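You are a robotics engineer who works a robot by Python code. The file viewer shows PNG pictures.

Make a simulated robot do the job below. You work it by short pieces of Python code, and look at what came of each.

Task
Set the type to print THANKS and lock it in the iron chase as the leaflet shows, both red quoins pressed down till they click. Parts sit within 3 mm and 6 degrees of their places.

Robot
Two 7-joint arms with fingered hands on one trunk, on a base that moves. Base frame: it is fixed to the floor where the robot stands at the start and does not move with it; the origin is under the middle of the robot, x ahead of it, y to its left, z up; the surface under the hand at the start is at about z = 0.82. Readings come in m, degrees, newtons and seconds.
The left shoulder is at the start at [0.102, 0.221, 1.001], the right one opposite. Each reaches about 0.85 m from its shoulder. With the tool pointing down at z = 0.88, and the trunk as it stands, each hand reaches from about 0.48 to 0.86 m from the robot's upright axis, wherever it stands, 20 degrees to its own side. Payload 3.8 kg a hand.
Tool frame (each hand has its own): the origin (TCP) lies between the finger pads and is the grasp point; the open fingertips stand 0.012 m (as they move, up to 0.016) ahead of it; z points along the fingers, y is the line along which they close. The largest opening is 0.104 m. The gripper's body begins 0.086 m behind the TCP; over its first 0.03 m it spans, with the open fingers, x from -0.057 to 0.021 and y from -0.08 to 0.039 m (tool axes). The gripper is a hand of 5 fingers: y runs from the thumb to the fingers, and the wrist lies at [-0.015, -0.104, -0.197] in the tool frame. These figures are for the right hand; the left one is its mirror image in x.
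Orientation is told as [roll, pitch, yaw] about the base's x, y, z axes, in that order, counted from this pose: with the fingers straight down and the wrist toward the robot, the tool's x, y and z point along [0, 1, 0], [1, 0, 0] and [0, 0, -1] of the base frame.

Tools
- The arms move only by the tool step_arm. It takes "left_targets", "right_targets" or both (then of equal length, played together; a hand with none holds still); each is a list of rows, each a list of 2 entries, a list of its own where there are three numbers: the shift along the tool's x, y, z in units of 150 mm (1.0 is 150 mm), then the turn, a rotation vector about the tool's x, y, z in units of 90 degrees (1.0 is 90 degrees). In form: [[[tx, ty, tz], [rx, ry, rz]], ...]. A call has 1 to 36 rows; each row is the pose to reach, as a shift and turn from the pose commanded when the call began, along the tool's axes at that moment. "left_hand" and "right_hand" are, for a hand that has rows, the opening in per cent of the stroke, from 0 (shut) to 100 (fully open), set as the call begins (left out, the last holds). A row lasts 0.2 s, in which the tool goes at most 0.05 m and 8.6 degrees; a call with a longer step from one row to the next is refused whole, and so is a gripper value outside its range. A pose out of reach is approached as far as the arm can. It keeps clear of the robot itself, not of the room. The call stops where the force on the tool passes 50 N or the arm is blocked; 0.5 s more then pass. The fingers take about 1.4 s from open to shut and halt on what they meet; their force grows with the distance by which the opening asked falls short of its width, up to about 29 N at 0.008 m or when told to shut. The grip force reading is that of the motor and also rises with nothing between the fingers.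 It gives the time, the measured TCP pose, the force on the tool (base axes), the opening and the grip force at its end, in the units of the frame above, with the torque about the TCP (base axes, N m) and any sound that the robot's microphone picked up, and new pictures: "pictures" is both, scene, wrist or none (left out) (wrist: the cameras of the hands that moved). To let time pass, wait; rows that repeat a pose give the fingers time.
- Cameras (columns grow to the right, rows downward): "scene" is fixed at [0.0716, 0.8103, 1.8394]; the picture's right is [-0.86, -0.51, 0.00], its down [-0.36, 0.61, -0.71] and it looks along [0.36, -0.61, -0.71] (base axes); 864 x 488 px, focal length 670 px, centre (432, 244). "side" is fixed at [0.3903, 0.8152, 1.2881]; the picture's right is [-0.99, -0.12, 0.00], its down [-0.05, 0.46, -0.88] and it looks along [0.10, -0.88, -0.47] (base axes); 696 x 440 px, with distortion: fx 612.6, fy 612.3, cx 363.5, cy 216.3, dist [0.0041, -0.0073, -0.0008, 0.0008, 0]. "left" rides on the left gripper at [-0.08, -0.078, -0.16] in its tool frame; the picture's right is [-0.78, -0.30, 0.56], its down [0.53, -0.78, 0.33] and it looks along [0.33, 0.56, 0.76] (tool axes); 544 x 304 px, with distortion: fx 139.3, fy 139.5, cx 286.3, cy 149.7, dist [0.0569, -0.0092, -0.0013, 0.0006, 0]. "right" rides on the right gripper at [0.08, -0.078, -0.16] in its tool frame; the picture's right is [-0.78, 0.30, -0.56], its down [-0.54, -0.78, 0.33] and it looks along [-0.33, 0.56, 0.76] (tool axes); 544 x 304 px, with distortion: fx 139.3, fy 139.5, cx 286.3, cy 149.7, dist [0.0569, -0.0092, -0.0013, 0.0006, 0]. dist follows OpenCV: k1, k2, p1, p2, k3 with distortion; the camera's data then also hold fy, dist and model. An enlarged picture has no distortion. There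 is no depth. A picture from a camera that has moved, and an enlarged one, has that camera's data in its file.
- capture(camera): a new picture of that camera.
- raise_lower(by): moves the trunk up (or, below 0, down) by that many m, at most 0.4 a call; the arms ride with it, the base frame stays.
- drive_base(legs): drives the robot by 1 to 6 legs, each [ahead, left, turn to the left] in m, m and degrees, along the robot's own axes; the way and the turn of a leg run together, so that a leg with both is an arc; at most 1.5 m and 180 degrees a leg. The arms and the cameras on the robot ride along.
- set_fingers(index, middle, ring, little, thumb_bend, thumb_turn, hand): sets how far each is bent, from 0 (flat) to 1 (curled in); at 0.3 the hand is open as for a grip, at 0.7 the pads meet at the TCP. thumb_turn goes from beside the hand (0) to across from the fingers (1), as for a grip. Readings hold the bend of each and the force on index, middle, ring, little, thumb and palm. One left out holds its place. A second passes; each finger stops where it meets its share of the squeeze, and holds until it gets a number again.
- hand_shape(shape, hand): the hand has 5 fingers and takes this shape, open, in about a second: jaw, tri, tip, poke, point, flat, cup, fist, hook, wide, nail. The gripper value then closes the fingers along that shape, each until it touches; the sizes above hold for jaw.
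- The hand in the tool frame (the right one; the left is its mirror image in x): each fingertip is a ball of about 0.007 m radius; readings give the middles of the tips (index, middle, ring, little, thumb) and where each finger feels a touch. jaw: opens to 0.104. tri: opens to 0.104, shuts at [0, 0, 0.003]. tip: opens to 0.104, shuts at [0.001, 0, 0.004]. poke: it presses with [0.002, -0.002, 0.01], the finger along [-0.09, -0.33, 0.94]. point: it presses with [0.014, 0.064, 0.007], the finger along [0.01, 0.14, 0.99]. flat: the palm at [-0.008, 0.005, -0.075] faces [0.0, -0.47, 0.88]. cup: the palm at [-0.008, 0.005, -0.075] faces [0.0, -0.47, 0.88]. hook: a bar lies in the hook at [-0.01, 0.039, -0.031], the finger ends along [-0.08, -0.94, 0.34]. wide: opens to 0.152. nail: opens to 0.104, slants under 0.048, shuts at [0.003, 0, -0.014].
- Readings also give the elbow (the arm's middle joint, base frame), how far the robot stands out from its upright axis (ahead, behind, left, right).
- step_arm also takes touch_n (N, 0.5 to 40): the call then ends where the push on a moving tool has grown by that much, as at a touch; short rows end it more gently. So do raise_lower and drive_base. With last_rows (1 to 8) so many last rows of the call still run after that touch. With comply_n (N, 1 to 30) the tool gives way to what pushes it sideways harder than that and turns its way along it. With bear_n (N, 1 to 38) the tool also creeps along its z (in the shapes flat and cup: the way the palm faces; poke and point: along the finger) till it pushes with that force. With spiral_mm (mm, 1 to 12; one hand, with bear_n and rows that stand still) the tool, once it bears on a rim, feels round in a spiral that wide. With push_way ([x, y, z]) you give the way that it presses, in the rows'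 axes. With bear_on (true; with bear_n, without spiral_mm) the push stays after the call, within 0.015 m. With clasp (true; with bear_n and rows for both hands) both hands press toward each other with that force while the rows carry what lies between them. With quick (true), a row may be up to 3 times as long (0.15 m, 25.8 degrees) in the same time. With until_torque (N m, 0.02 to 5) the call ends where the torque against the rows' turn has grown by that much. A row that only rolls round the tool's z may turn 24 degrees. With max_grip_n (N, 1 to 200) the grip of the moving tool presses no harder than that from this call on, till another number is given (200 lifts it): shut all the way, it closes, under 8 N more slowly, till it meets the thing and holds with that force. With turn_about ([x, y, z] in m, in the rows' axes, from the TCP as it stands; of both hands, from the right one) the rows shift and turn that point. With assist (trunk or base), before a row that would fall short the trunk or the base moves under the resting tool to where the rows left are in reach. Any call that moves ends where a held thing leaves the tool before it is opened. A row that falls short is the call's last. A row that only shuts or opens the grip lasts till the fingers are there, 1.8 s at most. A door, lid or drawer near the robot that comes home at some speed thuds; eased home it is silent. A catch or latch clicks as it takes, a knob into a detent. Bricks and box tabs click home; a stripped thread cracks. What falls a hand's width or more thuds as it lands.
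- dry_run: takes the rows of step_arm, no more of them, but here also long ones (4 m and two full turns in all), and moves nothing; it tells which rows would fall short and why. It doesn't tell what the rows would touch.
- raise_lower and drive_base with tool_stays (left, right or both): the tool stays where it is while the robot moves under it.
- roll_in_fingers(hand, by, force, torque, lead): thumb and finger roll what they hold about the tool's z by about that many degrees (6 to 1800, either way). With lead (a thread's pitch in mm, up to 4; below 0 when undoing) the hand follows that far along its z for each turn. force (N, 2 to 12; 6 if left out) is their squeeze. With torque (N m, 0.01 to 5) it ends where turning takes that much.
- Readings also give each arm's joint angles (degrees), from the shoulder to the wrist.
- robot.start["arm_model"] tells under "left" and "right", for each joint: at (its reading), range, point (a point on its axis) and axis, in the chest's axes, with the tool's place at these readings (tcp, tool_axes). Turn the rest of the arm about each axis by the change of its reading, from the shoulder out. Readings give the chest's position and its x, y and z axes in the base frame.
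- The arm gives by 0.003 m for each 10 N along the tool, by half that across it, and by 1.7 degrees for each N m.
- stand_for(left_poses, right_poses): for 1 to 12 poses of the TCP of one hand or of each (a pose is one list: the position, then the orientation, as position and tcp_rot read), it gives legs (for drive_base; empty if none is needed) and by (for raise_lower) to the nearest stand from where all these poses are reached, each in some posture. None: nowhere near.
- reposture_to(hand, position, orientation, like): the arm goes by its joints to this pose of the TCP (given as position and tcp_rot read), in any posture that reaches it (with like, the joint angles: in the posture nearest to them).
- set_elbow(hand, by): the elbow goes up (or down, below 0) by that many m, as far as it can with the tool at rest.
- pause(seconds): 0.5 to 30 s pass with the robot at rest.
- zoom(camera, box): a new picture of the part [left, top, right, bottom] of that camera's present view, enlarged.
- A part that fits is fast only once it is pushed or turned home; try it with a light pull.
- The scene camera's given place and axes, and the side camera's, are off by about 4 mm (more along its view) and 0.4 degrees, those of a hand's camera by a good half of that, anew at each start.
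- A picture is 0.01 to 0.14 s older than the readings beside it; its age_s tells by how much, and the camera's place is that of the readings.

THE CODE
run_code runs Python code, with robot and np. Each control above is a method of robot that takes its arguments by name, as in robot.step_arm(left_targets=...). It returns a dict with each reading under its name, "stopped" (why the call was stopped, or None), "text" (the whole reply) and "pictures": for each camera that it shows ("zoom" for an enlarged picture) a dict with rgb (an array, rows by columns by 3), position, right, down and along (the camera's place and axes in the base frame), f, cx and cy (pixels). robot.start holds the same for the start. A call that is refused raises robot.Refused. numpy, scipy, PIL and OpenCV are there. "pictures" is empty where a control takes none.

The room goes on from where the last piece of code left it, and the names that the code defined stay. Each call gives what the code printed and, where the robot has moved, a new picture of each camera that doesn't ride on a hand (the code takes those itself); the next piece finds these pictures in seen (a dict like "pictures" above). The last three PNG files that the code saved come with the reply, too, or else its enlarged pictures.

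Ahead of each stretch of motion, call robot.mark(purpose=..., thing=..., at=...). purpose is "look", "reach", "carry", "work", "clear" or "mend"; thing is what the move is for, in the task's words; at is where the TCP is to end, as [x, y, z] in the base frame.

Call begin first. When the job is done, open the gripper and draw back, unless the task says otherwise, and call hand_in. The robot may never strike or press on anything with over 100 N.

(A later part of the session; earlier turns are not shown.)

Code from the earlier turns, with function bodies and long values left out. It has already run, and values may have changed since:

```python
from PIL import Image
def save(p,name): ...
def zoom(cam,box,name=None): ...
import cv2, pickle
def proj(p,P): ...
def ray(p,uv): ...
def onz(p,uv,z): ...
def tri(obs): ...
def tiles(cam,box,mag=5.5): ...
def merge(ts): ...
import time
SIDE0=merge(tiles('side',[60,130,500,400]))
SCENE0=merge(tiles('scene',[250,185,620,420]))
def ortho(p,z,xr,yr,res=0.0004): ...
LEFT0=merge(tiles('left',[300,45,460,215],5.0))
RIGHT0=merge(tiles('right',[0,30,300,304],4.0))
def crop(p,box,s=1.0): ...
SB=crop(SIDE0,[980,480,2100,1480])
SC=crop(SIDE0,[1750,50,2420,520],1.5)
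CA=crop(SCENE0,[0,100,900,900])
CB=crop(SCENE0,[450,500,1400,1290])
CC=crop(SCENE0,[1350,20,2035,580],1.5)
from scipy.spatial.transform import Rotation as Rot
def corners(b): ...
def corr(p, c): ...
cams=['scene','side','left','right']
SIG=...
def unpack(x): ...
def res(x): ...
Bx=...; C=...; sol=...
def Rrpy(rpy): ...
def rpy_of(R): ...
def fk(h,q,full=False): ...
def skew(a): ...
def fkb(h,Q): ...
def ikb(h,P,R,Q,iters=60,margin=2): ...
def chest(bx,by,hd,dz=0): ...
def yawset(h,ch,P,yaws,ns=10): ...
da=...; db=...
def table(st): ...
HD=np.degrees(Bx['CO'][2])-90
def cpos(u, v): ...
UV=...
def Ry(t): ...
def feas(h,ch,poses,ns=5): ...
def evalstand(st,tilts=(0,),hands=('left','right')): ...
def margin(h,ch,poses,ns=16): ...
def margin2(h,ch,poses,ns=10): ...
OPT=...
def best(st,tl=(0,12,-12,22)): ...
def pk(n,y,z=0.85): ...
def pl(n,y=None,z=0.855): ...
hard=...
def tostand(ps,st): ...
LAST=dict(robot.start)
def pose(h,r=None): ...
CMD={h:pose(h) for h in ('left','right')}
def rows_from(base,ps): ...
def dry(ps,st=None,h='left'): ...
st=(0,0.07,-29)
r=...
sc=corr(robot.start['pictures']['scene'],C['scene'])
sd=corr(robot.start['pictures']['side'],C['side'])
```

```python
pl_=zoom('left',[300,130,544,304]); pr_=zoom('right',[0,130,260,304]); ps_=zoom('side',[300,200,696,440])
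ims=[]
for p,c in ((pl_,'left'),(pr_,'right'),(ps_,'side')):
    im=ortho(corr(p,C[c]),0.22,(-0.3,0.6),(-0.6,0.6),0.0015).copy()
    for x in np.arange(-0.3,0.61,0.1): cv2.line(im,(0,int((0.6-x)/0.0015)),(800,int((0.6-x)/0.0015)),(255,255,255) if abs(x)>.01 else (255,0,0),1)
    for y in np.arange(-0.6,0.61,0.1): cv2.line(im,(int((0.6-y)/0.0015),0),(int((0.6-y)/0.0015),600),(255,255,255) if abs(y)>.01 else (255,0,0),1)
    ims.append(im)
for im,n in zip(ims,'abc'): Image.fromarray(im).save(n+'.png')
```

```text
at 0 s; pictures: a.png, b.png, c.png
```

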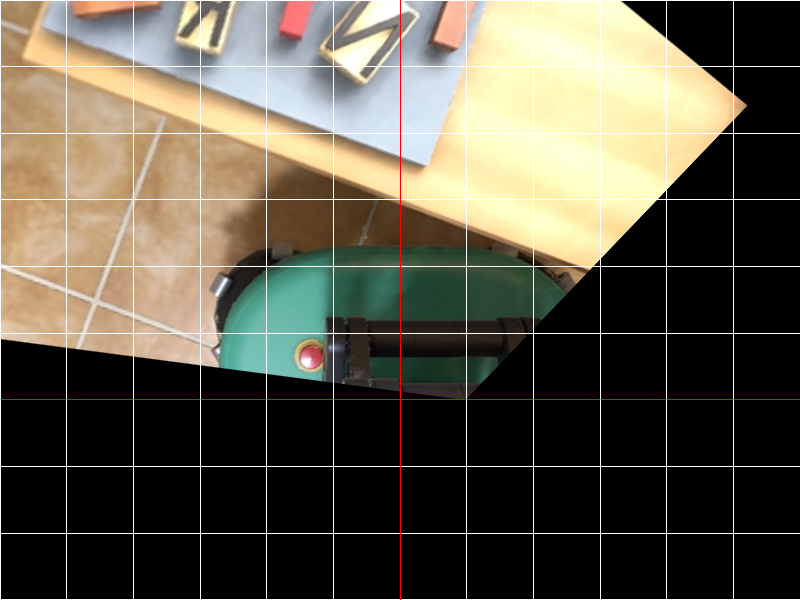

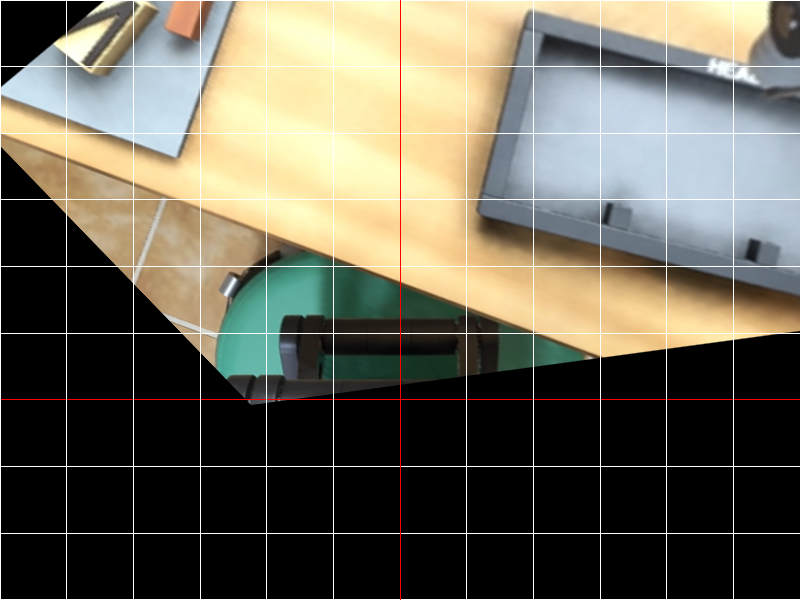

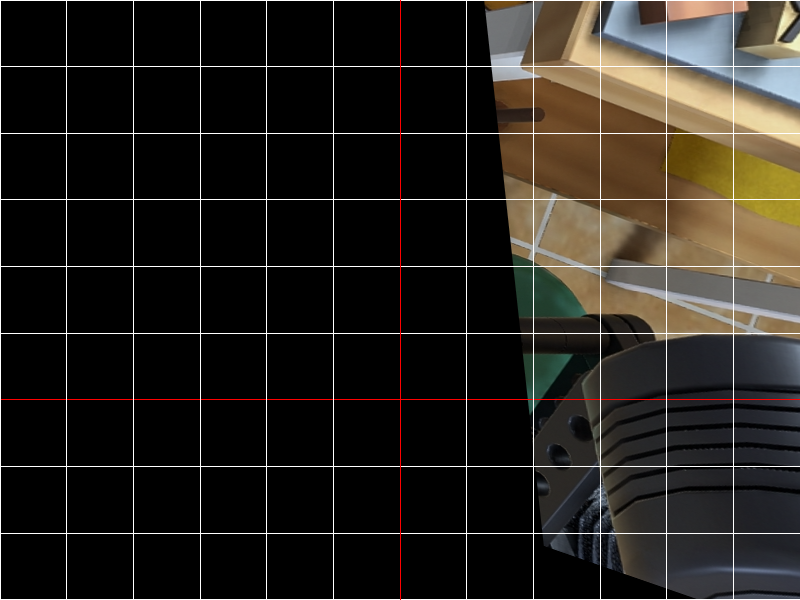

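```python
CMD={h:(pose(h)[0],Rrpy([0,0,0])) for h in ('left','right')}
CMD['left']=(np.array([0.4700,0.2755,1.0792]),Rrpy([0,0,0]))
PARK=[0.36,-0.50,1.03,0,0,40]
def dry2(ps,st=None):
    if st: ps=tostand(ps,st)
    return robot.dry_run(left_targets=rows_from(CMD['left'],[(p[:3],Rrpy(p[3:])) for p in ps]),right_targets=rows_from(CMD['right'],[(PARK[:3],Rrpy(PARK[3:]))]*len(ps)))
def seq(items):
    ps=[]
    for n,y,p,y2 in items:
        ps+=[pk(n,y,0.885),pk(n,y,0.845),pk(n,y,0.9),pl(p,y2,0.9),pl(p,y2,0.85),pl(p,y2,0.9)]
    return ps
r=dry2(seq([('B2',-109.8,'Bh',HD),('F2',-82.4,'Fl',HD),('N',-38.8,'N',HD),('K',36.5,'K',HD)])); print(r['text'])
for st in ((0.02,0.07,-33),(0.03,0.07,-30),(0.01,0.09,-35),(0.02,0.05,-33),(0.04,0.05,-30)):
    print(st,dry2(seq([('S',-68,'S',HD),('A',88.9,'A',HD),('H',-113.4,'H',HD),('T',-111.9,'T',HD),('F1',-93.3,'Fr',HD),('B1',-109.9,'Bf',HD)]),st)['text'].split('\n')[0])
    print('    ',dry2(seq([('B1',-109.9,'Bf',HD),('Q2',-106.3,'Q2',HD-90),('Q1',-105.9,'Q1',HD)]),st)['text'].split('\n')[0])
```

```text
every row is in reach
left fingertips at the last pose, as now bent (base frame): [[0.447, -0.186, 0.897], [0.453, -0.17, 0.896], [0.458, -0.153, 0.9], [0.458, -0.138, 0.919], [0.335, -0.151, 0.898]]
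right fingertips at the last pose, as now bent (base frame): [[0.4, -0.458, 1.027], [0.412, -0.47, 1.026], [0.422, -0.483, 1.03], [0.431, -0.496, 1.049], [0.314, -0.538, 1.028]]
Traceback (most recent call last):
  File "code25", line 15, in <module>
    print(st,dry2(seq([('S',-68,'S',HD),('A',88.9,'A',HD),('H',-113.4,'H',HD),('T',-111.9,'T',HD),('F1',-93.3,'Fr',HD),('B1',-109.9,'Bf',HD)]),st)['text'].split('\n')[0])
             ~~~~^^^^^^^^^^^^^^^^^^^^^^^^^^^^^^^^^^^^^^^^^^^^^^^^^^^^^^^^^^^^^^^^^^^^^^^^^^^^^^^^^^^^^^^^^^^^^^^^^^^^^^^^^^^^^^^^^^^^^^^^^^^^^^^^^
  File "code25", line 7, in dry2
    return robot.dry_run(left_targets=rows_from(CMD['left'],[(p[:3],Rrpy(p[3:])) for p in ps]),right_targets=rows_from(CMD['right'],[(PARK[:3],Rrpy(PARK[3:]))]*len(ps)))
           ~~~~~~~~~~~~~^^^^^^^^^^^^^^^^^^^^^^^^^^^^^^^^^^^^^^^^^^^^^^^^^^^^^^^^^^^^^^^^^^^^^^^^^^^^^^^^^^^^^^^^^^^^^^^^^^^^^^^^^^^^^^^^^^^^^^^^^^^^^^^^^^^^^^^^^^^^^^^^^
Refused: row 22 goes too far
at 0 s; pictures: scene, side
```

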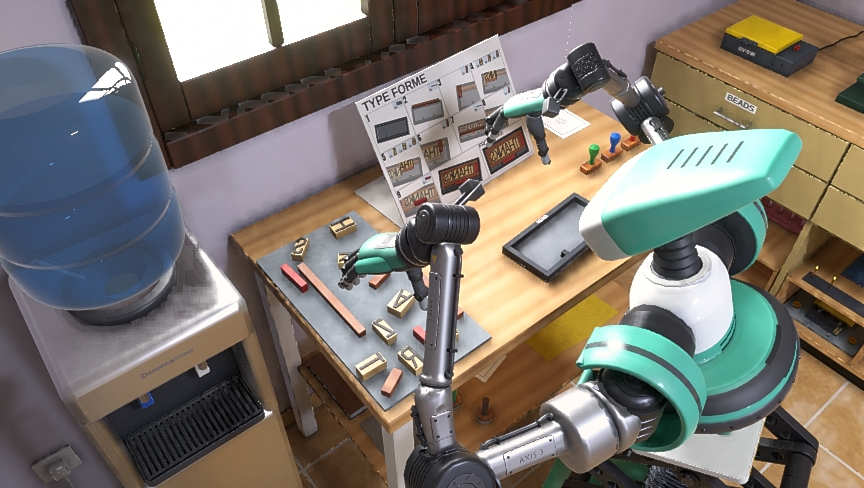

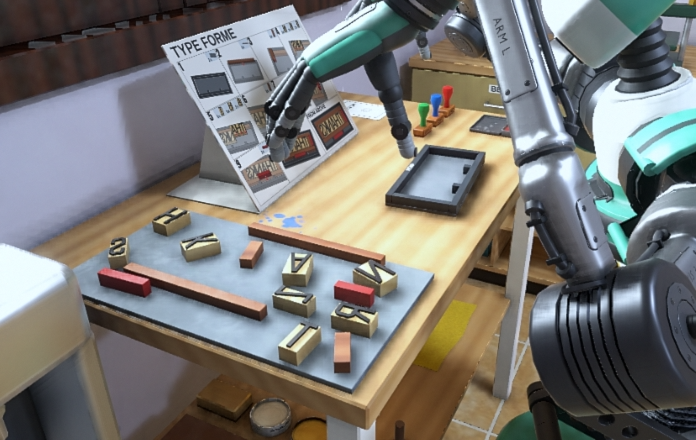

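```python
from scipy.ndimage import map_coordinates, gaussian_filter
SGN=np.array([[i,j,k] for i in (-1,1) for j in (-1,1) for k in (-1,1)],float)
def box(c,R,d): return (np.array(c,float),np.array(R,float),np.array(d,float))
def Rz(a): return Rot.from_euler('z',a,degrees=True).as_matrix()
EDG=[(ax,s1,s2) for ax in range(3) for s1 in (-1,1) for s2 in (-1,1)]
def edge_pts(b,cam,step=0.002,skip=0.0015):
    # visible edge samples as unit coordinates of the box
    c,R,d=b; loc=R.T@(np.asarray(cam['position'])-c); out=[]
    for ax,s1,s2 in EDG:
        a1,a2=(ax+1)%3,(ax+2)%3
        v1=(s1*loc[a1]-d[a1]/2)/np.linalg.norm(loc); v2=(s2*loc[a2]-d[a2]/2)/np.linalg.norm(loc)
        if max(v1,v2)<=0: continue
        n=max(2,min(40,int((d[ax]-2*skip)/step))); ts=np.linspace(-1+2*skip/d[ax],1-2*skip/d[ax],n)
        U=np.zeros((n,3)); U[:,ax]=ts; U[:,a1]=s1; U[:,a2]=s2
        out.append((U,ax,(v1,v2)))
    return out
def world(b,U): return b[0]+(U*b[2]/2)@b[1].T
def hidden(P,cam,boxes,grow=0.0):
    o=np.asarray(cam['position']); hid=np.zeros(len(P),bool)
    for c,R,d in boxes:
        p=(P-c)@R; q=(o-c)@R; dr=q-p; dr=np.where(np.abs(dr)<1e-9,1e-9,dr); h=d/2+grow
        t1=(-h-p)/dr; t2=(h-p)/dr; tn=np.minimum(t1,t2).max(1); tf=np.maximum(t1,t2).min(1)
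        hid|=(tf>np.maximum(tn,0.002))
    return hid
def prep(cam,sig=1.0):
    if '_f' not in cam:
        im=(cam['rgb'].astype(np.float32)/255)**0.6
        cam['_f']=[gaussian_filter(im[...,k],sig) for k in range(3)]
    return cam['_f']
def search(cam,uv,tn,w,thr=0.006):
    F=prep(cam); nr=np.stack([-tn[:,1],tn[:,0]],1); s=np.arange(-w-1,w+1.01,0.5); al=np.array([-2,-1,0,1,2.])
    X=uv[:,None,None,:]+s[None,:,None,None]*nr[:,None,None,:]+al[None,None,:,None]*tn[:,None,None,:]
    prof=np.stack([map_coordinates(f,[X[...,1],X[...,0]],order=1,mode='nearest').mean(2) for f in F],-1)
    g=np.linalg.norm(prof[:,2:]-prof[:,:-2],axis=2); s=s[1:-1]
    pk_=(g[:,1:-1]>=g[:,2:])&(g[:,1:-1]>g[:,:-2]); sc=np.where(pk_,np.sqrt(g[:,1:-1])*np.exp(-0.5*(s[1:-1]/(0.6*w))**2),0)
    k=sc.argmax(1)+1; i=np.arange(len(uv)); a,b,c=g[i,k-1],g[i,k],g[i,k+1]
    off=s[k]+0.25*(a-c)/np.minimum(a-2*b+c,-1e-9)
    H,W=F[0].shape
    ok=(sc.max(1)>0)&(b>thr)&(uv[:,0]>w+3)&(uv[:,0]<W-w-3)&(uv[:,1]>w+3)&(uv[:,1]<H-w-3)
    return uv+off[:,None]*nr,nr,ok,b
def handmask(cam):
    if '_m' not in cam: cam['_m']=np.zeros(cam['rgb'].shape[:2],bool)
    return cam['_m']
def collect(cam,boxes,use,wmm,extra=()):
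    out=[]; M=handmask(cam); H,W=M.shape
    for n in use:
        b=boxes[n]; oth=[boxes[k] for k in boxes if k!=n]+list(extra)
        for U,ax,(v1,v2) in edge_pts(b,cam):
            if 0<min(v1,v2)<0.07: continue
            P=world(b,U); dep=(P-cam['position'])@cam['along']
            if dep.min()<0.03: continue
            uv=proj(cam,P); tn=proj(cam,P+b[1][:,ax]*0.001)-uv; ln=np.linalg.norm(tn,axis=1)
            w=max(2.0,wmm/1000*cam['f']/dep.mean())
            q,nr,ok,g=search(cam,uv,tn/ln[:,None],w)
            ok&=~hidden(P,cam,oth,-0.0002)
            ok&=~M[np.clip(uv[:,1].astype(int),0,H-1),np.clip(uv[:,0].astype(int),0,W-1)]
            if ok.sum(): out.append((n,U[ok],q[ok],nr[ok],dep.mean()/cam['f']*1000))
    return out
def draw(cam,boxes,use=None,s=1.0,col=(0,255,0),extra=(),gamma=0.8):
    im=(255*(cam['rgb']/255.)**gamma).astype(np.uint8)
    if s!=1: im=cv2.resize(im,None,fx=s,fy=s,interpolation=cv2.INTER_CUBIC)
    for n in (use or boxes):
        b=boxes[n]; oth=[boxes[k] for k in boxes if k!=n]+list(extra)
        for U,ax,_ in edge_pts(b,cam,0.0015,0):
            P=world(b,U); P=P[~hidden(P,cam,oth,-0.0003)&((P-cam['position'])@cam['along']>0.03)]
            for u in (proj(cam,P)+0.5)*s-0.5:
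                if np.abs(u).max()<1e4: cv2.circle(im,(int(u[0]*16),int(u[1]*16)),14,col,-1,cv2.LINE_AA,4)
    return im
def chase_boxes(x,y,hd,zf,Li,Wi,tw,hw,ul,lw,ll):
    R=Rz(hd-90); c=np.array([x,y,0])  # local x = u, y = v
    f=lambda u,v,z,d: box(c+R@[u,v,z],R,d)
    z=zf+hw/2
    return {'wH':f(0,(Wi+tw)/2,z,[Li+2*tw,tw,hw]),'wF':f(0,-(Wi+tw)/2,z,[Li+2*tw,tw,hw]),
            'wL':f(-(Li+tw)/2,0,z,[tw,Wi,hw]),'wR':f((Li+tw)/2,0,z,[tw,Wi,hw]),
            'lL':f(-ul,-Wi/2+ll/2,z,[lw,ll,hw]),'lR':f(ul,-Wi/2+ll/2,z,[lw,ll,hw])}
PARTS=['H','K','S','Q1','B1','F1','B2','A','N','Q2','Z','R','T','F2']
def scene_boxes(x):
    bs={}
    for i,n in enumerate(PARTS):
        v=x[36+6*i:42+6*i]; bs[n]=box([v[0],v[1],x[24]+v[5]/2],Rz(np.degrees(v[2])),v[3:6])
    ch=x[25:36].copy(); ch[2]=np.degrees(ch[2]); bs.update(chase_boxes(*ch)); return bs
xs0=np.concatenate([sol.x[:24],[sol.x[24]],[*Bx['CO'][:2],np.radians(HD),0.8282,0.225,0.0978,0.0117,0.0151,0.0438,0.012,0.0133]]+[Bx[n][[0,1,2,3,4,6]] for n in PARTS])
VW={'side':SIDE0,'scene':SCENE0,'left':LEFT0,'right':RIGHT0}
for p in VW.values(): prep(p); handmask(p)
def maskpoly(p,q,poly):
    # poly is given in crop q of p
    uv=[((u-q['cx'])/q['f']*p['f']+p['cx'],(v-q['cy'])/q['f']*p['f']+p['cy']) for u,v in poly]
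    m=np.zeros(p['rgb'].shape[:2],np.uint8); cv2.fillPoly(m,[np.int32(uv)],1); p['_m']=handmask(p)|m.astype(bool)
maskpoly(SCENE0,CA,[(478,480),(515,290),(600,220),(720,150),(830,140),(870,60),(1100,60),(1100,500),(900,480),(850,390),(660,410),(560,490)])
maskpoly(SCENE0,CB,[(410,0),(715,0),(690,400),(660,790),(450,790),(480,540),(515,300),(520,200),(480,190),(440,100)])
maskpoly(SCENE0,CC,[(860,0),(1028,0),(1028,600),(880,600),(700,400),(680,300),(720,170)])
maskpoly(RIGHT0,RIGHT0,[(1055,840),(1090,720),(1227,600),(1227,800),(1110,845)])
xs=xs0.copy()
def jac(f,x,idx=None,h=1e-6):
    r=f(x); J=np.zeros((len(r),len(x)))
    for i in (idx if idx is not None else range(len(x))):
        d=x.copy(); d[i]+=h; J[:,i]=(f(d)-r)/h
    return r,J
def gn(f,x,nobs,its=3,c=1.0):
    for it in range(its):
        r,J=jac(f,x); w=np.ones(len(r)); w[:nobs]=1/(1+(r[:nobs]/c)**2)
        Hs=J.T@(J*w[:,None]); x=x-np.linalg.solve(Hs+1e-3*np.eye(len(x)),J.T@(w*r))
    return x,f(x),Hs
t0=time.time()
for wmm in (1.2,0.9,0.7):
    bs=scene_boxes(xs); E={c:collect(corr(VW[c],xs[6*i:6*i+6]),bs,list(bs),wmm) for i,c in enumerate(cams)}
    def f(x):
        bs=scene_boxes(x); r=[]
        for i,c in enumerate(cams):
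            cam=corr(VW[c],x[6*i:6*i+6])
            P=np.concatenate([world(bs[n],U) for n,U,q,nr,k in E[c]]); q=np.concatenate([e[2] for e in E[c]]); nr=np.concatenate([e[3] for e in E[c]])
            r.append(((proj(cam,P)-q)*nr).sum(1)/2.5)
        pr=[x[6*i:6*i+6]/np.array([SIG[c][0]]*3+[SIG[c][1]]*2+[SIG[c][2]]) for i,c in enumerate(cams)]
        return np.concatenate(r+pr)
    no=sum(len(e[1]) for c in cams for e in E[c]); xs,r,Hs=gn(f,xs,no,2,0.4); print(wmm,no,np.median(np.abs(r[:no]))*2.5,time.time()-t0)
for i,c in enumerate(cams): print(c,np.degrees(xs[6*i:6*i+3]),xs[6*i+3:6*i+6]*1000)
print('tray z',xs[24],'chase',xs[25:27],np.degrees(xs[27]),xs[28],xs[29:36]*1000)
for i,n in enumerate(PARTS): v=xs[36+6*i:42+6*i]; print(n,v[:2],round(np.degrees(v[2]),2),v[3:]*1000)
bs=scene_boxes(xs)
Image.fromarray(draw(corr(SB,xs[6:12]),bs)).save('a.png'); Image.fromarray(draw(corr(SC,xs[6:12]),bs)).save('b.png'); Image.fromarray(draw(corr(RIGHT0,xs[18:24]),bs)).save('c.png')
```

```text
1.2 7815 0.2748549964746424 4.273727655410767
0.9 7834 0.2636723418237407 8.382384777069092
0.7 7812 0.2662536258696584 12.440154552459717
scene [ 0.0821 -0.3678  0.0808] [ 1.0382  2.5624 -4.7906]
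side [0.0654 0.0296 0.3002] [-0.9917 -2.3027 -0.698 ]
left [-0.0315  0.0136 -0.0738] [ 1.0128 -2.4515 -1.2769]
right [-0.075  -0.0687  0.0364] [-2.2712  0.121  -0.9746]
tray z 0.8279882157013776 chase [ 0.3722 -0.2181] -14.282958619568408 0.8279617441824055 [225.1441  98.5382  11.502   15.2017  43.9727  11.6492  13.1146]
H [0.7859 0.0108] 66.23 [50.629  28.4512 19.6051]
K [0.7139 0.0821] 36.57 [50.5852 26.7193 19.7876]
S [0.8246 0.1094] -68.13 [50.56  22.757 19.562]
Q1 [0.7831 0.1803] -16.02 [74.2102 13.6023 20.6059]
B1 [0.6891 0.1847] -19.9 [223.3815  15.5066  15.5786]
F1 [0.6363 0.0894] 86.84 [50.3722 17.493  15.6376]
B2 [0.5533 0.0524] -19.84 [223.263   15.7219  15.4874]
A [0.5613 0.1251] -90.78 [50.5702 31.6763 19.8613]
N [0.4551 0.1355] -38.44 [50.5502 33.8351 19.793 ]
Q2 [0.4782 0.1737] -16.69 [50.3162 13.6545 20.515 ]
Z [0.5507 0.1991] -19.74 [50.3795 21.3553 19.8686]
R [0.4707 0.2278] -16.79 [50.2951 26.499  19.8483]
T [0.5272 0.276 ] 68.2 [50.5868 24.7361 19.8495]
F2 [0.4774 0.2842] -82.56 [50.4027 17.5751 15.5847]
at 0 s; pictures: a.png, b.png, c.png
```

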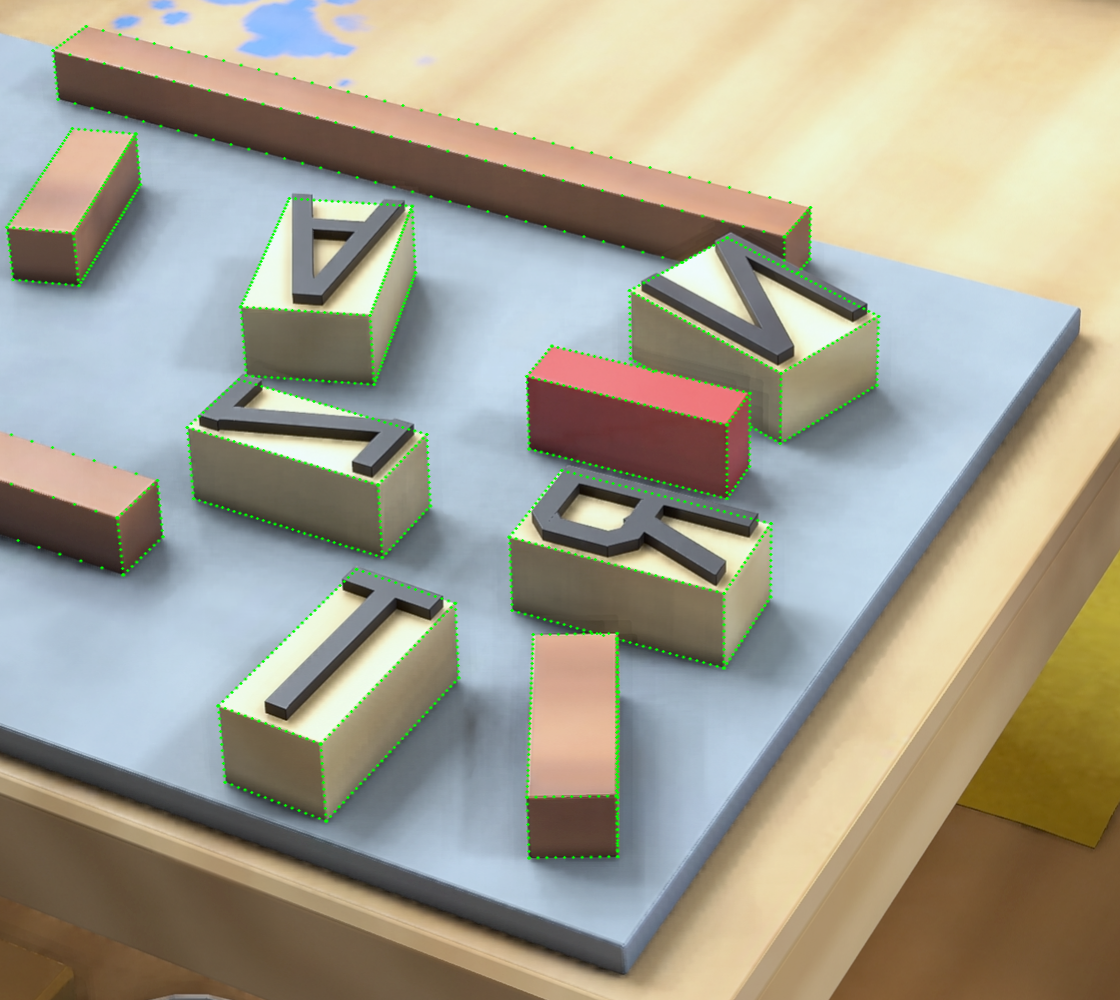

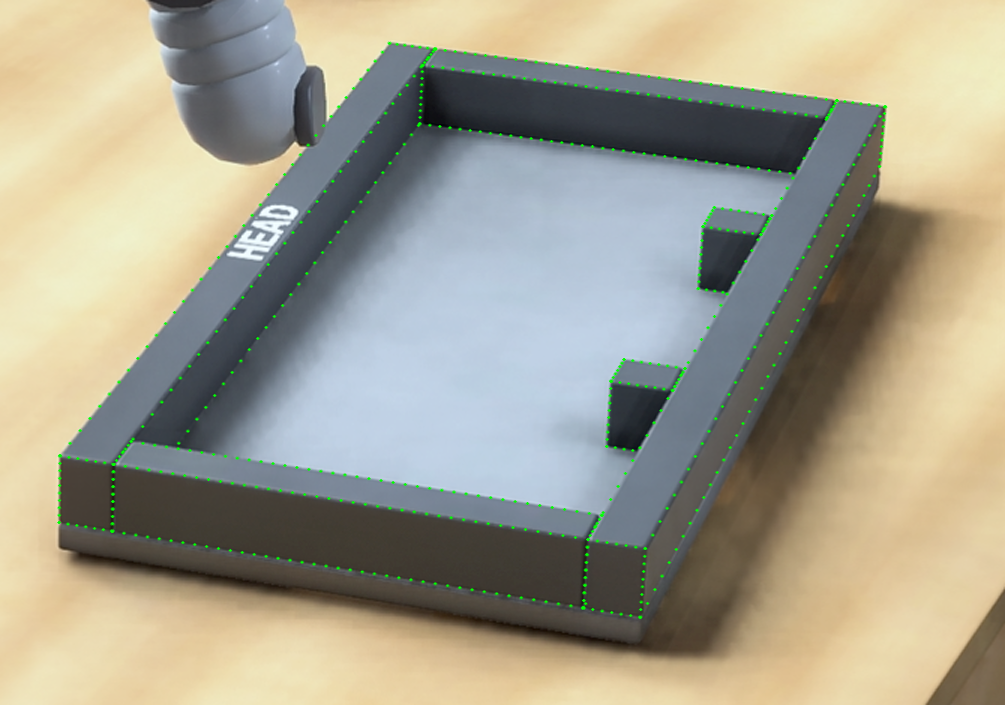

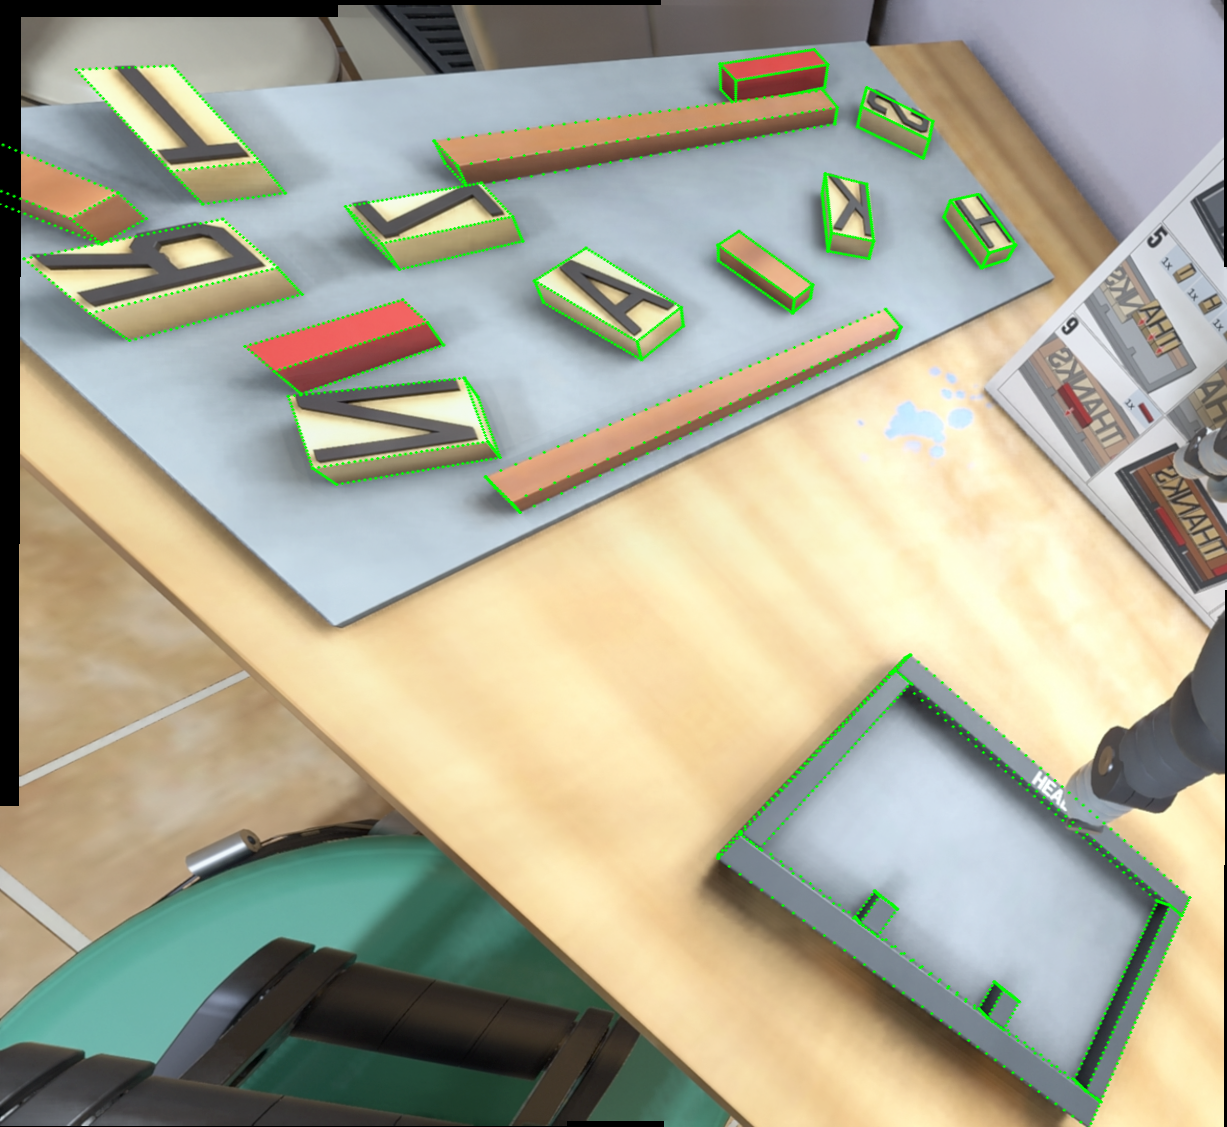

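```python
CC_={c:xs[6*i:6*i+6].copy() for i,c in enumerate(cams)}
BOX=scene_boxes(xs); ZT=xs[24]; CHP=xs[25:36].copy(); CHP[2]=np.degrees(CHP[2]); HD=CHP[2]; ZF=CHP[3]
UP={'S':-68.13,'K':36.57,'N':-38.44,'A':89.22,'H':-113.77,'T':-111.8}
def rect(cam,c,up,z,w,h,res=0.0002):
    a=np.radians(up); ev=np.array([np.cos(a),np.sin(a),0]); eu=np.array([np.sin(a),-np.cos(a),0])
    Vv,Uu=np.meshgrid(np.arange(h/2,-h/2,-res),np.arange(-w/2,w/2,res),indexing='ij')
    uv=proj(cam,np.array([c[0],c[1],z])+Uu[...,None]*eu+Vv[...,None]*ev).astype(np.float32)
    return cv2.remap(cam['rgb'],uv[...,0],uv[...,1],cv2.INTER_CUBIC)
rowsim=[np.hstack([rect(corr(p,CC_[c]),BOX[n][0],UP[n],ZT+0.0228,0.042,0.06) for n in UP]) for p,c in ((SIDE0,'side'),(LEFT0,'left'))]
Image.fromarray(np.vstack(rowsim)).save('a.png')
def Pr(P,yaw,tilt=0,pitch=0): return (np.array(P,float),Rrpy([0,0,yaw])@Ry(tilt)@Rot.from_euler('x',pitch,degrees=True).as_matrix())
def yaw_of(R): return np.degrees(np.arctan2(R[1,1],R[0,1]))
def sm(s): s=np.clip(s,0,1); return s*s*(3-2*s)
def arc(A,Bp,up0=0.0,up1=0.0,vmax=0.038,wmax=7.2,n=None,nmin=2,via=None,r0=0.0,r1=1.0):
    (P0,Ra),(P1,Rb)=A,Bp; s=np.linspace(0,1,601)[:,None]
    if up0 or up1:
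        cp=[P0,P0+[0,0,up0*0.6],P0+[0,0,up0],P1+[0,0,up1],P1+[0,0,up1*0.6],P1]
        if via is not None: cp.insert(3,np.array(via,float))
        from math import comb
        m=len(cp)-1; Pp=sum(comb(m,i)*s**i*(1-s)**(m-i)*cp[i] for i in range(m+1))
        hz=np.r_[0,np.cumsum(np.linalg.norm(np.diff(Pp[:,:2],axis=0),axis=1))]; g=hz/hz[-1] if hz[-1]>0.01 else sm(s[:,0])
        g=np.clip((g-r0)/(r1-r0),0,1)
    else: Pp=P0+(P1-P0)*s; g=s[:,0]
    rv=Rot.from_matrix(Rb@Ra.T).as_rotvec(); ang=np.degrees(np.linalg.norm(rv))
    cost=np.r_[0,np.cumsum(np.maximum(np.linalg.norm(np.diff(Pp,axis=0),axis=1)/vmax,np.diff(g)*ang/wmax)+1e-9)]
    T=cost[-1]; n=n or max(nmin,int(np.ceil(T+min(3,T))))
    ramp=min(3.0,n/2); t=np.linspace(0,n,n*20+1); v=np.minimum(1,np.minimum(t,n-t)/ramp); d=np.r_[0,np.cumsum((v[1:]+v[:-1])/2)]; d=d[20::20]/d[-1]*T
    return [(np.array([np.interp(x,cost,Pp[:,k]) for k in range(3)]),Rot.from_rotvec(rv*np.interp(x,cost,g)).as_matrix()@Ra) for x in d]
def brief(r,h='left'):
    P,R=pose(h,r); e=(P-CMD[h][0])*1000; er=np.degrees(Rot.from_matrix(R@CMD[h][1].T).as_rotvec())
    print('t',r['t'],'stopped',r['stopped'],'| pos',P,'rot',r[h+'_tcp_rot'],'| err mm',e.round(1),'deg',er.round(2))
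    print('  F',r.get(h+'_wrist_force'),'M',r.get(h+'_moment'),'open',r.get(h+'_opening'),'grip',r.get(h+'_gripper_force'),'ff',r.get(h+'_finger forces'))
    print('  tips',r.get(h+'_fingertips'),'q',r.get(h+'_joint angles'),'elbow',r.get(h+'_elbow'))
    for ln in r['text'].split('\n'):
        k=ln.split(':')[0]
        if not (k.startswith('left_') or k.startswith('right_') or k in ('t','stands out','chest position','chest axes','trunk travel left (down, up)','robot x, y, heading')) or 'touch' in k: print('  >',ln)
def go(left=None,right=None,check=True,**kw):
    a={}
    if left: a['left_targets']=rows_from(CMD['left'],left)
    if right: a['right_targets']=rows_from(CMD['right'],right)
    if check:
        d=robot.dry_run(**a)['text'].split('\n')[0]
        if 'every row' not in d: print('NOT RUN:',d); return None
    r=robot.step_arm(**a,**kw); LAST.update(r)
    for h,p in (('left',left),('right',right)):
        if p:
            CMD[h]=p[-1]; brief(r,h)
    return r
def mark(p,t,at): robot.mark(purpose=p,thing=t,at=[round(float(v),4) for v in at])
tgt=Pr([*BOX['B2'][0][:2],0.872],-109.84)
L=arc(CMD['left'],tgt,0.0001,0.07); Rr=arc(CMD['right'],Pr(PARK[:3],40),n=14); Rr+=[Rr[-1]]*(len(L)-len(Rr))
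for P,R in L: print(P,round(yaw_of(R),1))
print(robot.dry_run(left_targets=rows_from(CMD['left'],L),right_targets=rows_from(CMD['right'],Rr))['text'])
```

```text
[0.4709 0.2731 1.0777] -1.2
[0.4736 0.2659 1.0732] -4.7
[0.478  0.254  1.0656] -10.6
[0.4834 0.2396 1.0562] -17.7
[0.4888 0.2252 1.0467] -24.7
[0.4941 0.2109 1.0371] -31.8
[0.4995 0.1965 1.0272] -38.9
[0.5048 0.1822 1.0172] -46.0
[0.5102 0.1678 1.0069] -53.0
[0.5156 0.1534 0.9963] -60.1
[0.5209 0.1391 0.9854] -67.2
[0.5263 0.1247 0.9741] -74.2
[0.5316 0.1104 0.9622] -81.3
[0.537  0.096  0.9494] -88.4
[0.5423 0.0816 0.9353] -95.5
[0.5477 0.0673 0.9183] -102.5
[0.5521 0.0555 0.8965] -108.3
[0.5532 0.0525 0.8782] -109.8
[0.5533 0.0524 0.872 ] -109.8
every row is in reach
left fingertips at the last pose, as now bent (base frame): [[0.528, 0.0, 0.869], [0.543, -0.007, 0.868], [0.559, -0.014, 0.872], [0.574, -0.016, 0.891], [0.573, 0.108, 0.87]]
right fingertips at the last pose, as now bent (base frame): [[0.4, -0.458, 1.027], [0.412, -0.47, 1.026], [0.422, -0.483, 1.03], [0.431, -0.496, 1.049], [0.314, -0.538, 1.028]]
at 0 s; pictures: scene, side, a.png
```

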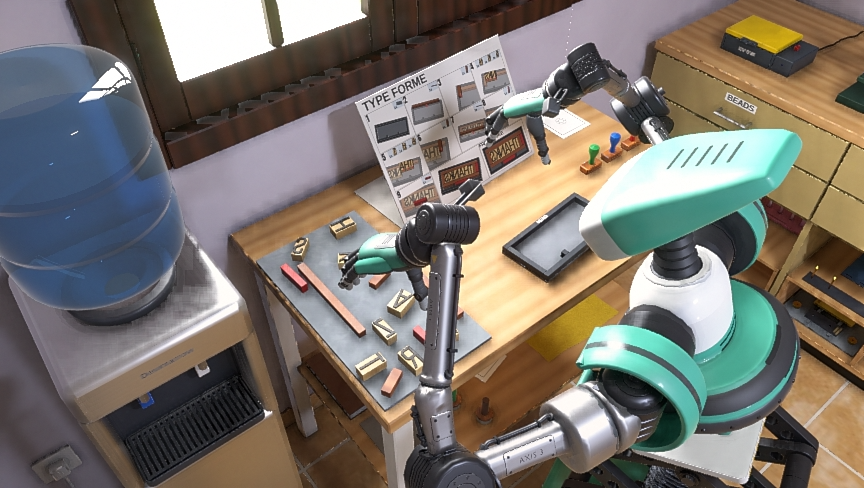

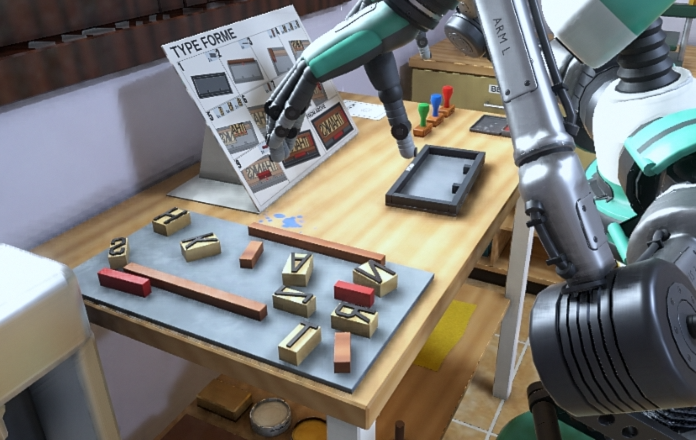

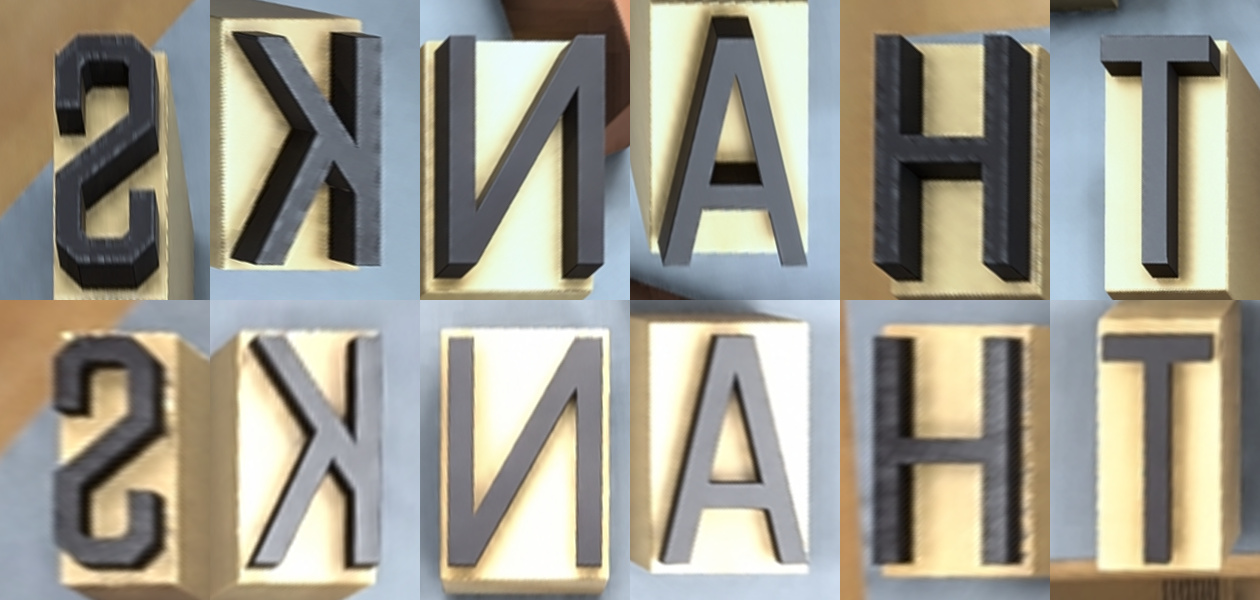

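```python
mark('reach','long bar for the head',tgt[0])
r=robot.hand_shape(shape='tri',hand='left'); LAST.update(r); brief(r)
r=go(L,Rr,left_hand=30)
print(r['text'])
pL=zoom('left',[215,115,365,235],'a')
u=proj(robot.start['pictures']['side'],tgt[0]); pS=zoom('side',[u[0]-65,u[1]-40,u[0]+65,u[1]+42],'b')
```

```text
t 0.9 stopped None | pos [0.4704 0.2768 1.0789] rot [0.0, 0.0, -0.1] | err mm [ 0.4  1.3 -0.3] deg [ 0.   0.  -0.1]
  F [-0.7, -0.3, 0.0] M [-0.03, 0.0, 0.01] open 0.1021 grip 0.0 ff [0.0, 0.0, 0.1, 0.0, 0.0, 0.0]
  tips [[-0.0075, 0.0577, 0.0035], [0.0096, 0.0584, 0.004], [0.0254, -0.006, -0.0503], [0.0364, -0.0098, -0.0552], [0.0006, -0.0591, 0.0019]] q [108.2, 61.8, -35.2, 114.4, 82.1, -115.2, 42.5] elbow [0.2545, 0.4686, 1.0239]
t 5.2 stopped None | pos [0.5516 0.0508 0.8723] rot [0.3, 0.0, -109.9] | err mm [-1.7 -1.6  0.3] deg [-0.1  -0.28 -0.06]
  F [-0.4, 1.0, -0.6] M [0.03, 0.02, 0.0] open 0.0313 grip 0.0 ff [0.1, 0.0, 0.0, 0.1, 0.0, 0.0]
  tips [[-0.0088, 0.0212, 0.0047], [0.0074, 0.0221, 0.0047], [0.0252, -0.0079, -0.0554], [0.0353, -0.0077, -0.0626], [0.0, -0.024, 0.0029]] q [92.5, 27.7, -53.5, 81.4, 102.7, -96.2, -56.3] elbow [0.366, 0.336, 0.9405]
  > left joints allow a turn about the tool's z of: [100.0, -240.0]
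  > right joints allow a turn about the tool's z of: [200.0, -30.0]
t 5.2 stopped None | pos [ 0.3597 -0.5     1.029 ] rot [-0.1, 0.1, 39.7] | err mm [-0.3  0.  -1. ] deg [-0.14  0.01 -0.3 ]
  F [-0.2, 0.5, -0.6] M [0.0, 0.0, -0.02] open 0.1039 grip 0.0 ff [0.0, 0.0, 0.0, 0.0, 0.1, 0.0]
  tips [[0.0062, 0.0576, 0.0031], [-0.0104, 0.0591, 0.004], [-0.0275, 0.0591, -0.0002], [-0.0424, 0.0566, -0.0197], [0.0007, -0.0588, 0.0022]] q [105.5, 107.1, -48.4, 95.4, 123.0, -100.3, -37.5] elbow [0.0401, -0.5087, 1.0263]
  > left joints allow a turn about the tool's z of: [100.0, -240.0]
  > right joints allow a turn about the tool's z of: [200.0, -30.0]
t: 5.2
left_position: [0.5516, 0.0508, 0.8723]
left_tcp_rot: [0.3, 0.0, -109.9]
left_wrist_force: [-0.4, 1.0, -0.6]
left_moment: [0.03, 0.02, 0.0]
left_opening: 0.0313
left_gripper_force: 0.0
left_shape: tri
left_bend: [0.58, 0.58, 0.95, 0.96, 0.58, 1.0]
left_finger forces: [0.1, 0.0, 0.0, 0.1, 0.0, 0.0]
left_fingertips: [[-0.0088, 0.0212, 0.0047], [0.0074, 0.0221, 0.0047], [0.0252, -0.0079, -0.0554], [0.0353, -0.0077, -0.0626], [0.0, -0.024, 0.0029]]
left_joint angles: [92.5, 27.7, -53.5, 81.4, 102.7, -96.2, -56.3]
left_elbow: [0.366, 0.336, 0.9405]
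right_position: [0.3597, -0.5, 1.029]
right_tcp_rot: [-0.1, 0.1, 39.7]
right_wrist_force: [-0.2, 0.5, -0.6]
right_moment: [0.0, 0.0, -0.02]
right_opening: 0.1039
right_gripper_force: 0.0
right_shape: jaw
right_bend: [0.3, 0.3, 0.3, 0.3, 0.3, 0.97]
right_finger forces: [0.0, 0.0, 0.0, 0.0, 0.1, 0.0]
right_fingertips: [[0.0062, 0.0576, 0.0031], [-0.0104, 0.0591, 0.004], [-0.0275, 0.0591, -0.0002], [-0.0424, 0.0566, -0.0197], [0.0007, -0.0588, 0.0022]]
right_joint angles: [105.5, 107.1, -48.4, 95.4, 123.0, -100.3, -37.5]
right_elbow: [0.0401, -0.5087, 1.0263]
left joints allow a turn about the tool's z of: [100.0, -240.0]
right joints allow a turn about the tool's z of: [200.0, -30.0]
trunk travel left (down, up): [-0.1, 0.356]
robot x, y, heading: [-0.0011, 0.0033, 0.1]
stands out: [0.659, 0.317, 0.416, 0.628]
chest position: [0.065, 0.0004, 1.0136]
chest axes: [[0.9455, 0.0, -0.3257], [0.0, 1.0, 0.0002], [0.3257, -0.0002, 0.9455]]
at 5 s; pictures: scene, side, a.png, b.png
```

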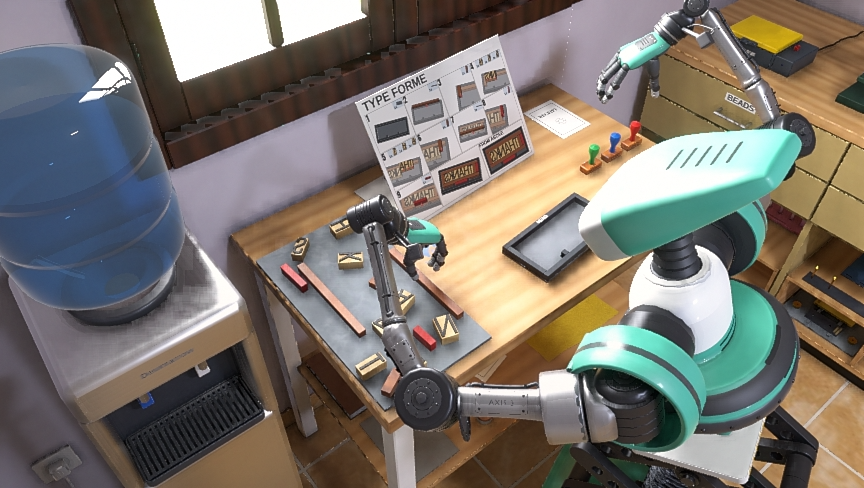

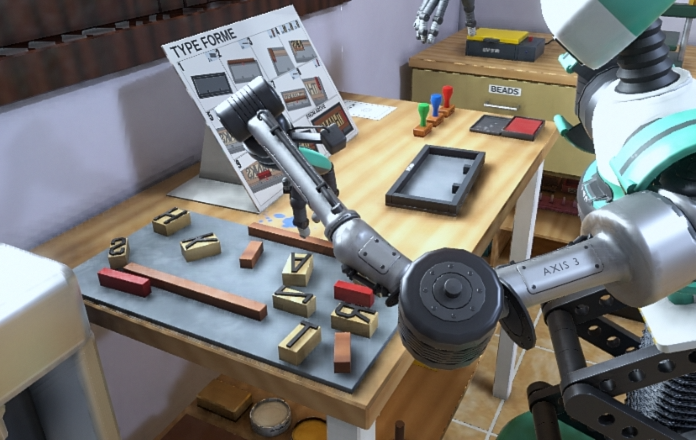

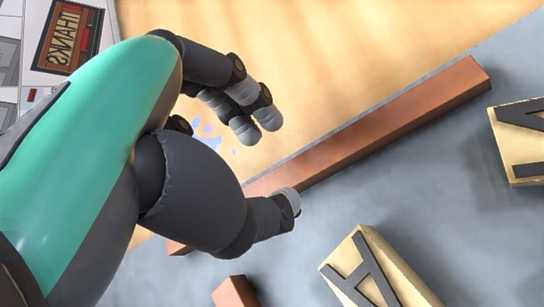

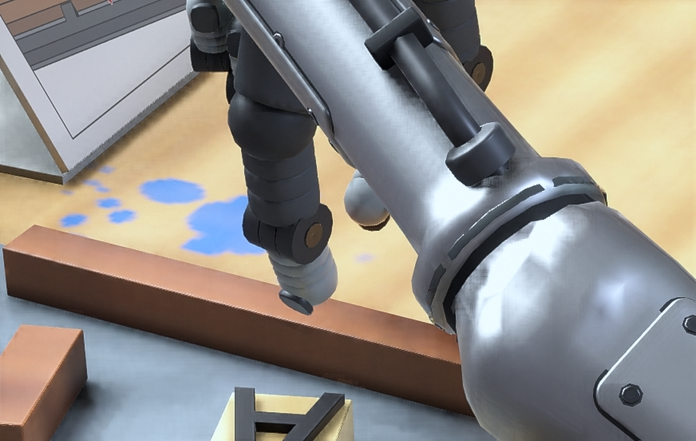

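```python
LETTERS=set('HKSANZRT')
def collect(cam,boxes,use,wmm,extra=()):
    out=[]; M=handmask(cam); H,W=M.shape
    for n in use:
        b=boxes[n]; oth=[boxes[k] for k in boxes if k!=n]+list(extra)
        if n in LETTERS: oth.append(box(b[0]+b[1][:,2]*(b[2][2]/2+0.0016),b[1],[b[2][0]-0.003,b[2][1]-0.001,0.0032]))
        for U,ax,(v1,v2) in edge_pts(b,cam):
            if 0<min(v1,v2)<0.07: continue
            P=world(b,U); dep=(P-cam['position'])@cam['along']
            if dep.min()<0.03: continue
            uv=proj(cam,P); tn=proj(cam,P+b[1][:,ax]*0.001)-uv; ln=np.linalg.norm(tn,axis=1)
            w=max(2.0,wmm/1000*cam['f']/dep.mean())
            q,nr,ok,g=search(cam,uv,tn/ln[:,None],w)
            ok&=~hidden(P,cam,oth,-0.0002)
            ok&=~M[np.clip(uv[:,1].astype(int),0,H-1),np.clip(uv[:,0].astype(int),0,W-1)]
            if ok.sum(): out.append((n,U[ok],q[ok],nr[ok],dep.mean()/cam['f']*1000))
    return out
def fitcam(p,c0,boxes,use,ws=(2.5,1.5,0.9,0.6),prior=(0.5,0.003),verbose=True):
    prep(p); handmask(p); c=c0.copy()
    for wmm in ws:
        E=collect(corr(p,c),boxes,use,wmm)
        P=np.concatenate([world(boxes[e[0]],e[1]) for e in E]); q=np.concatenate([e[2] for e in E]); nr=np.concatenate([e[3] for e in E]); k=np.concatenate([np.full(len(e[1]),e[4]) for e in E])
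        f=lambda x: np.r_[((proj(corr(p,x),P)-q)*nr).sum(1)*k/0.5,(x-c0)/np.r_[[np.radians(prior[0])]*3,[prior[1]]*3]]
        c,r,Hs=gn(f,c,len(P),4,max(0.25,wmm*0.6))
    e=np.abs(r[:len(P)])*0.5
    if verbose: print('cam fit: n',len(P),'inl',(e<0.2).mean().round(2),'med mm',np.median(e).round(3),'rot',np.degrees(c[:3]).round(2),'sh',(c[3:]*1000).round(2))
    return c
def tipsW(r=None,T=None,h='left'):
    r=r or LAST; P,R=T or pose(h,r); return P+np.array(r[h+'_fingertips'])@R.T
def balls(im,cam,T,s=1.0,rad=0.007,col=(255,0,0)):
    for t in T:
        u=(proj(cam,t)+0.5)*s-0.5; rr=rad*cam['f']/((t-cam['position'])@cam['along'])*s
        cv2.circle(im,(int(u[0]*16),int(u[1]*16)),int(rr*16),col,1,cv2.LINE_AA,4)
    return im
H1=merge(tiles('left',[215,110,420,280],5.5))
c=fitcam(H1,CC_['left'],BOX,PARTS,ws=(4,3,2,1.2,0.7))
print(CC_['left'][3:]*1000, H1['position'], corr(H1,c)['position'])
im=draw(corr(H1,c),BOX,PARTS); balls(im,corr(H1,CC_['left']),tipsW()[[0,1,4]]); Image.fromarray(im).save('a.png')
u=proj(robot.start['pictures']['scene'],tgt[0]); pC=zoom('scene',[u[0]-40,u[1]-20,u[0]+40,u[1]+25])
u=proj(robot.start['pictures']['side'],tgt[0]); pS=zoom('side',[u[0]-35,u[1]-18,u[0]+35,u[1]+27])
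a=balls(draw(corr(pS,CC_['side']),BOX,['B2']),corr(pS,CC_['side']),tipsW()[[0,1,4]]); b=balls(draw(corr(pC,CC_['scene']),BOX,['B2']),corr(pC,CC_['scene']),tipsW()[[0,1,4]])
Image.fromarray(np.hstack([a[:440],b[:440]])).save('b.png')
zoom('scene',[455,75,535,150],'c')
```

```text
cam fit: n 474 inl 0.8 med mm 0.093 rot [-0.25 -0.01  0.02] sh [ 1.56 -2.52 -1.72]
[ 1.0128 -2.4515 -1.2769] [0.5034 0.1508 1.0316] [0.5003 0.1514 1.0329]
at 5 s; pictures: a.png, b.png, c.png
```

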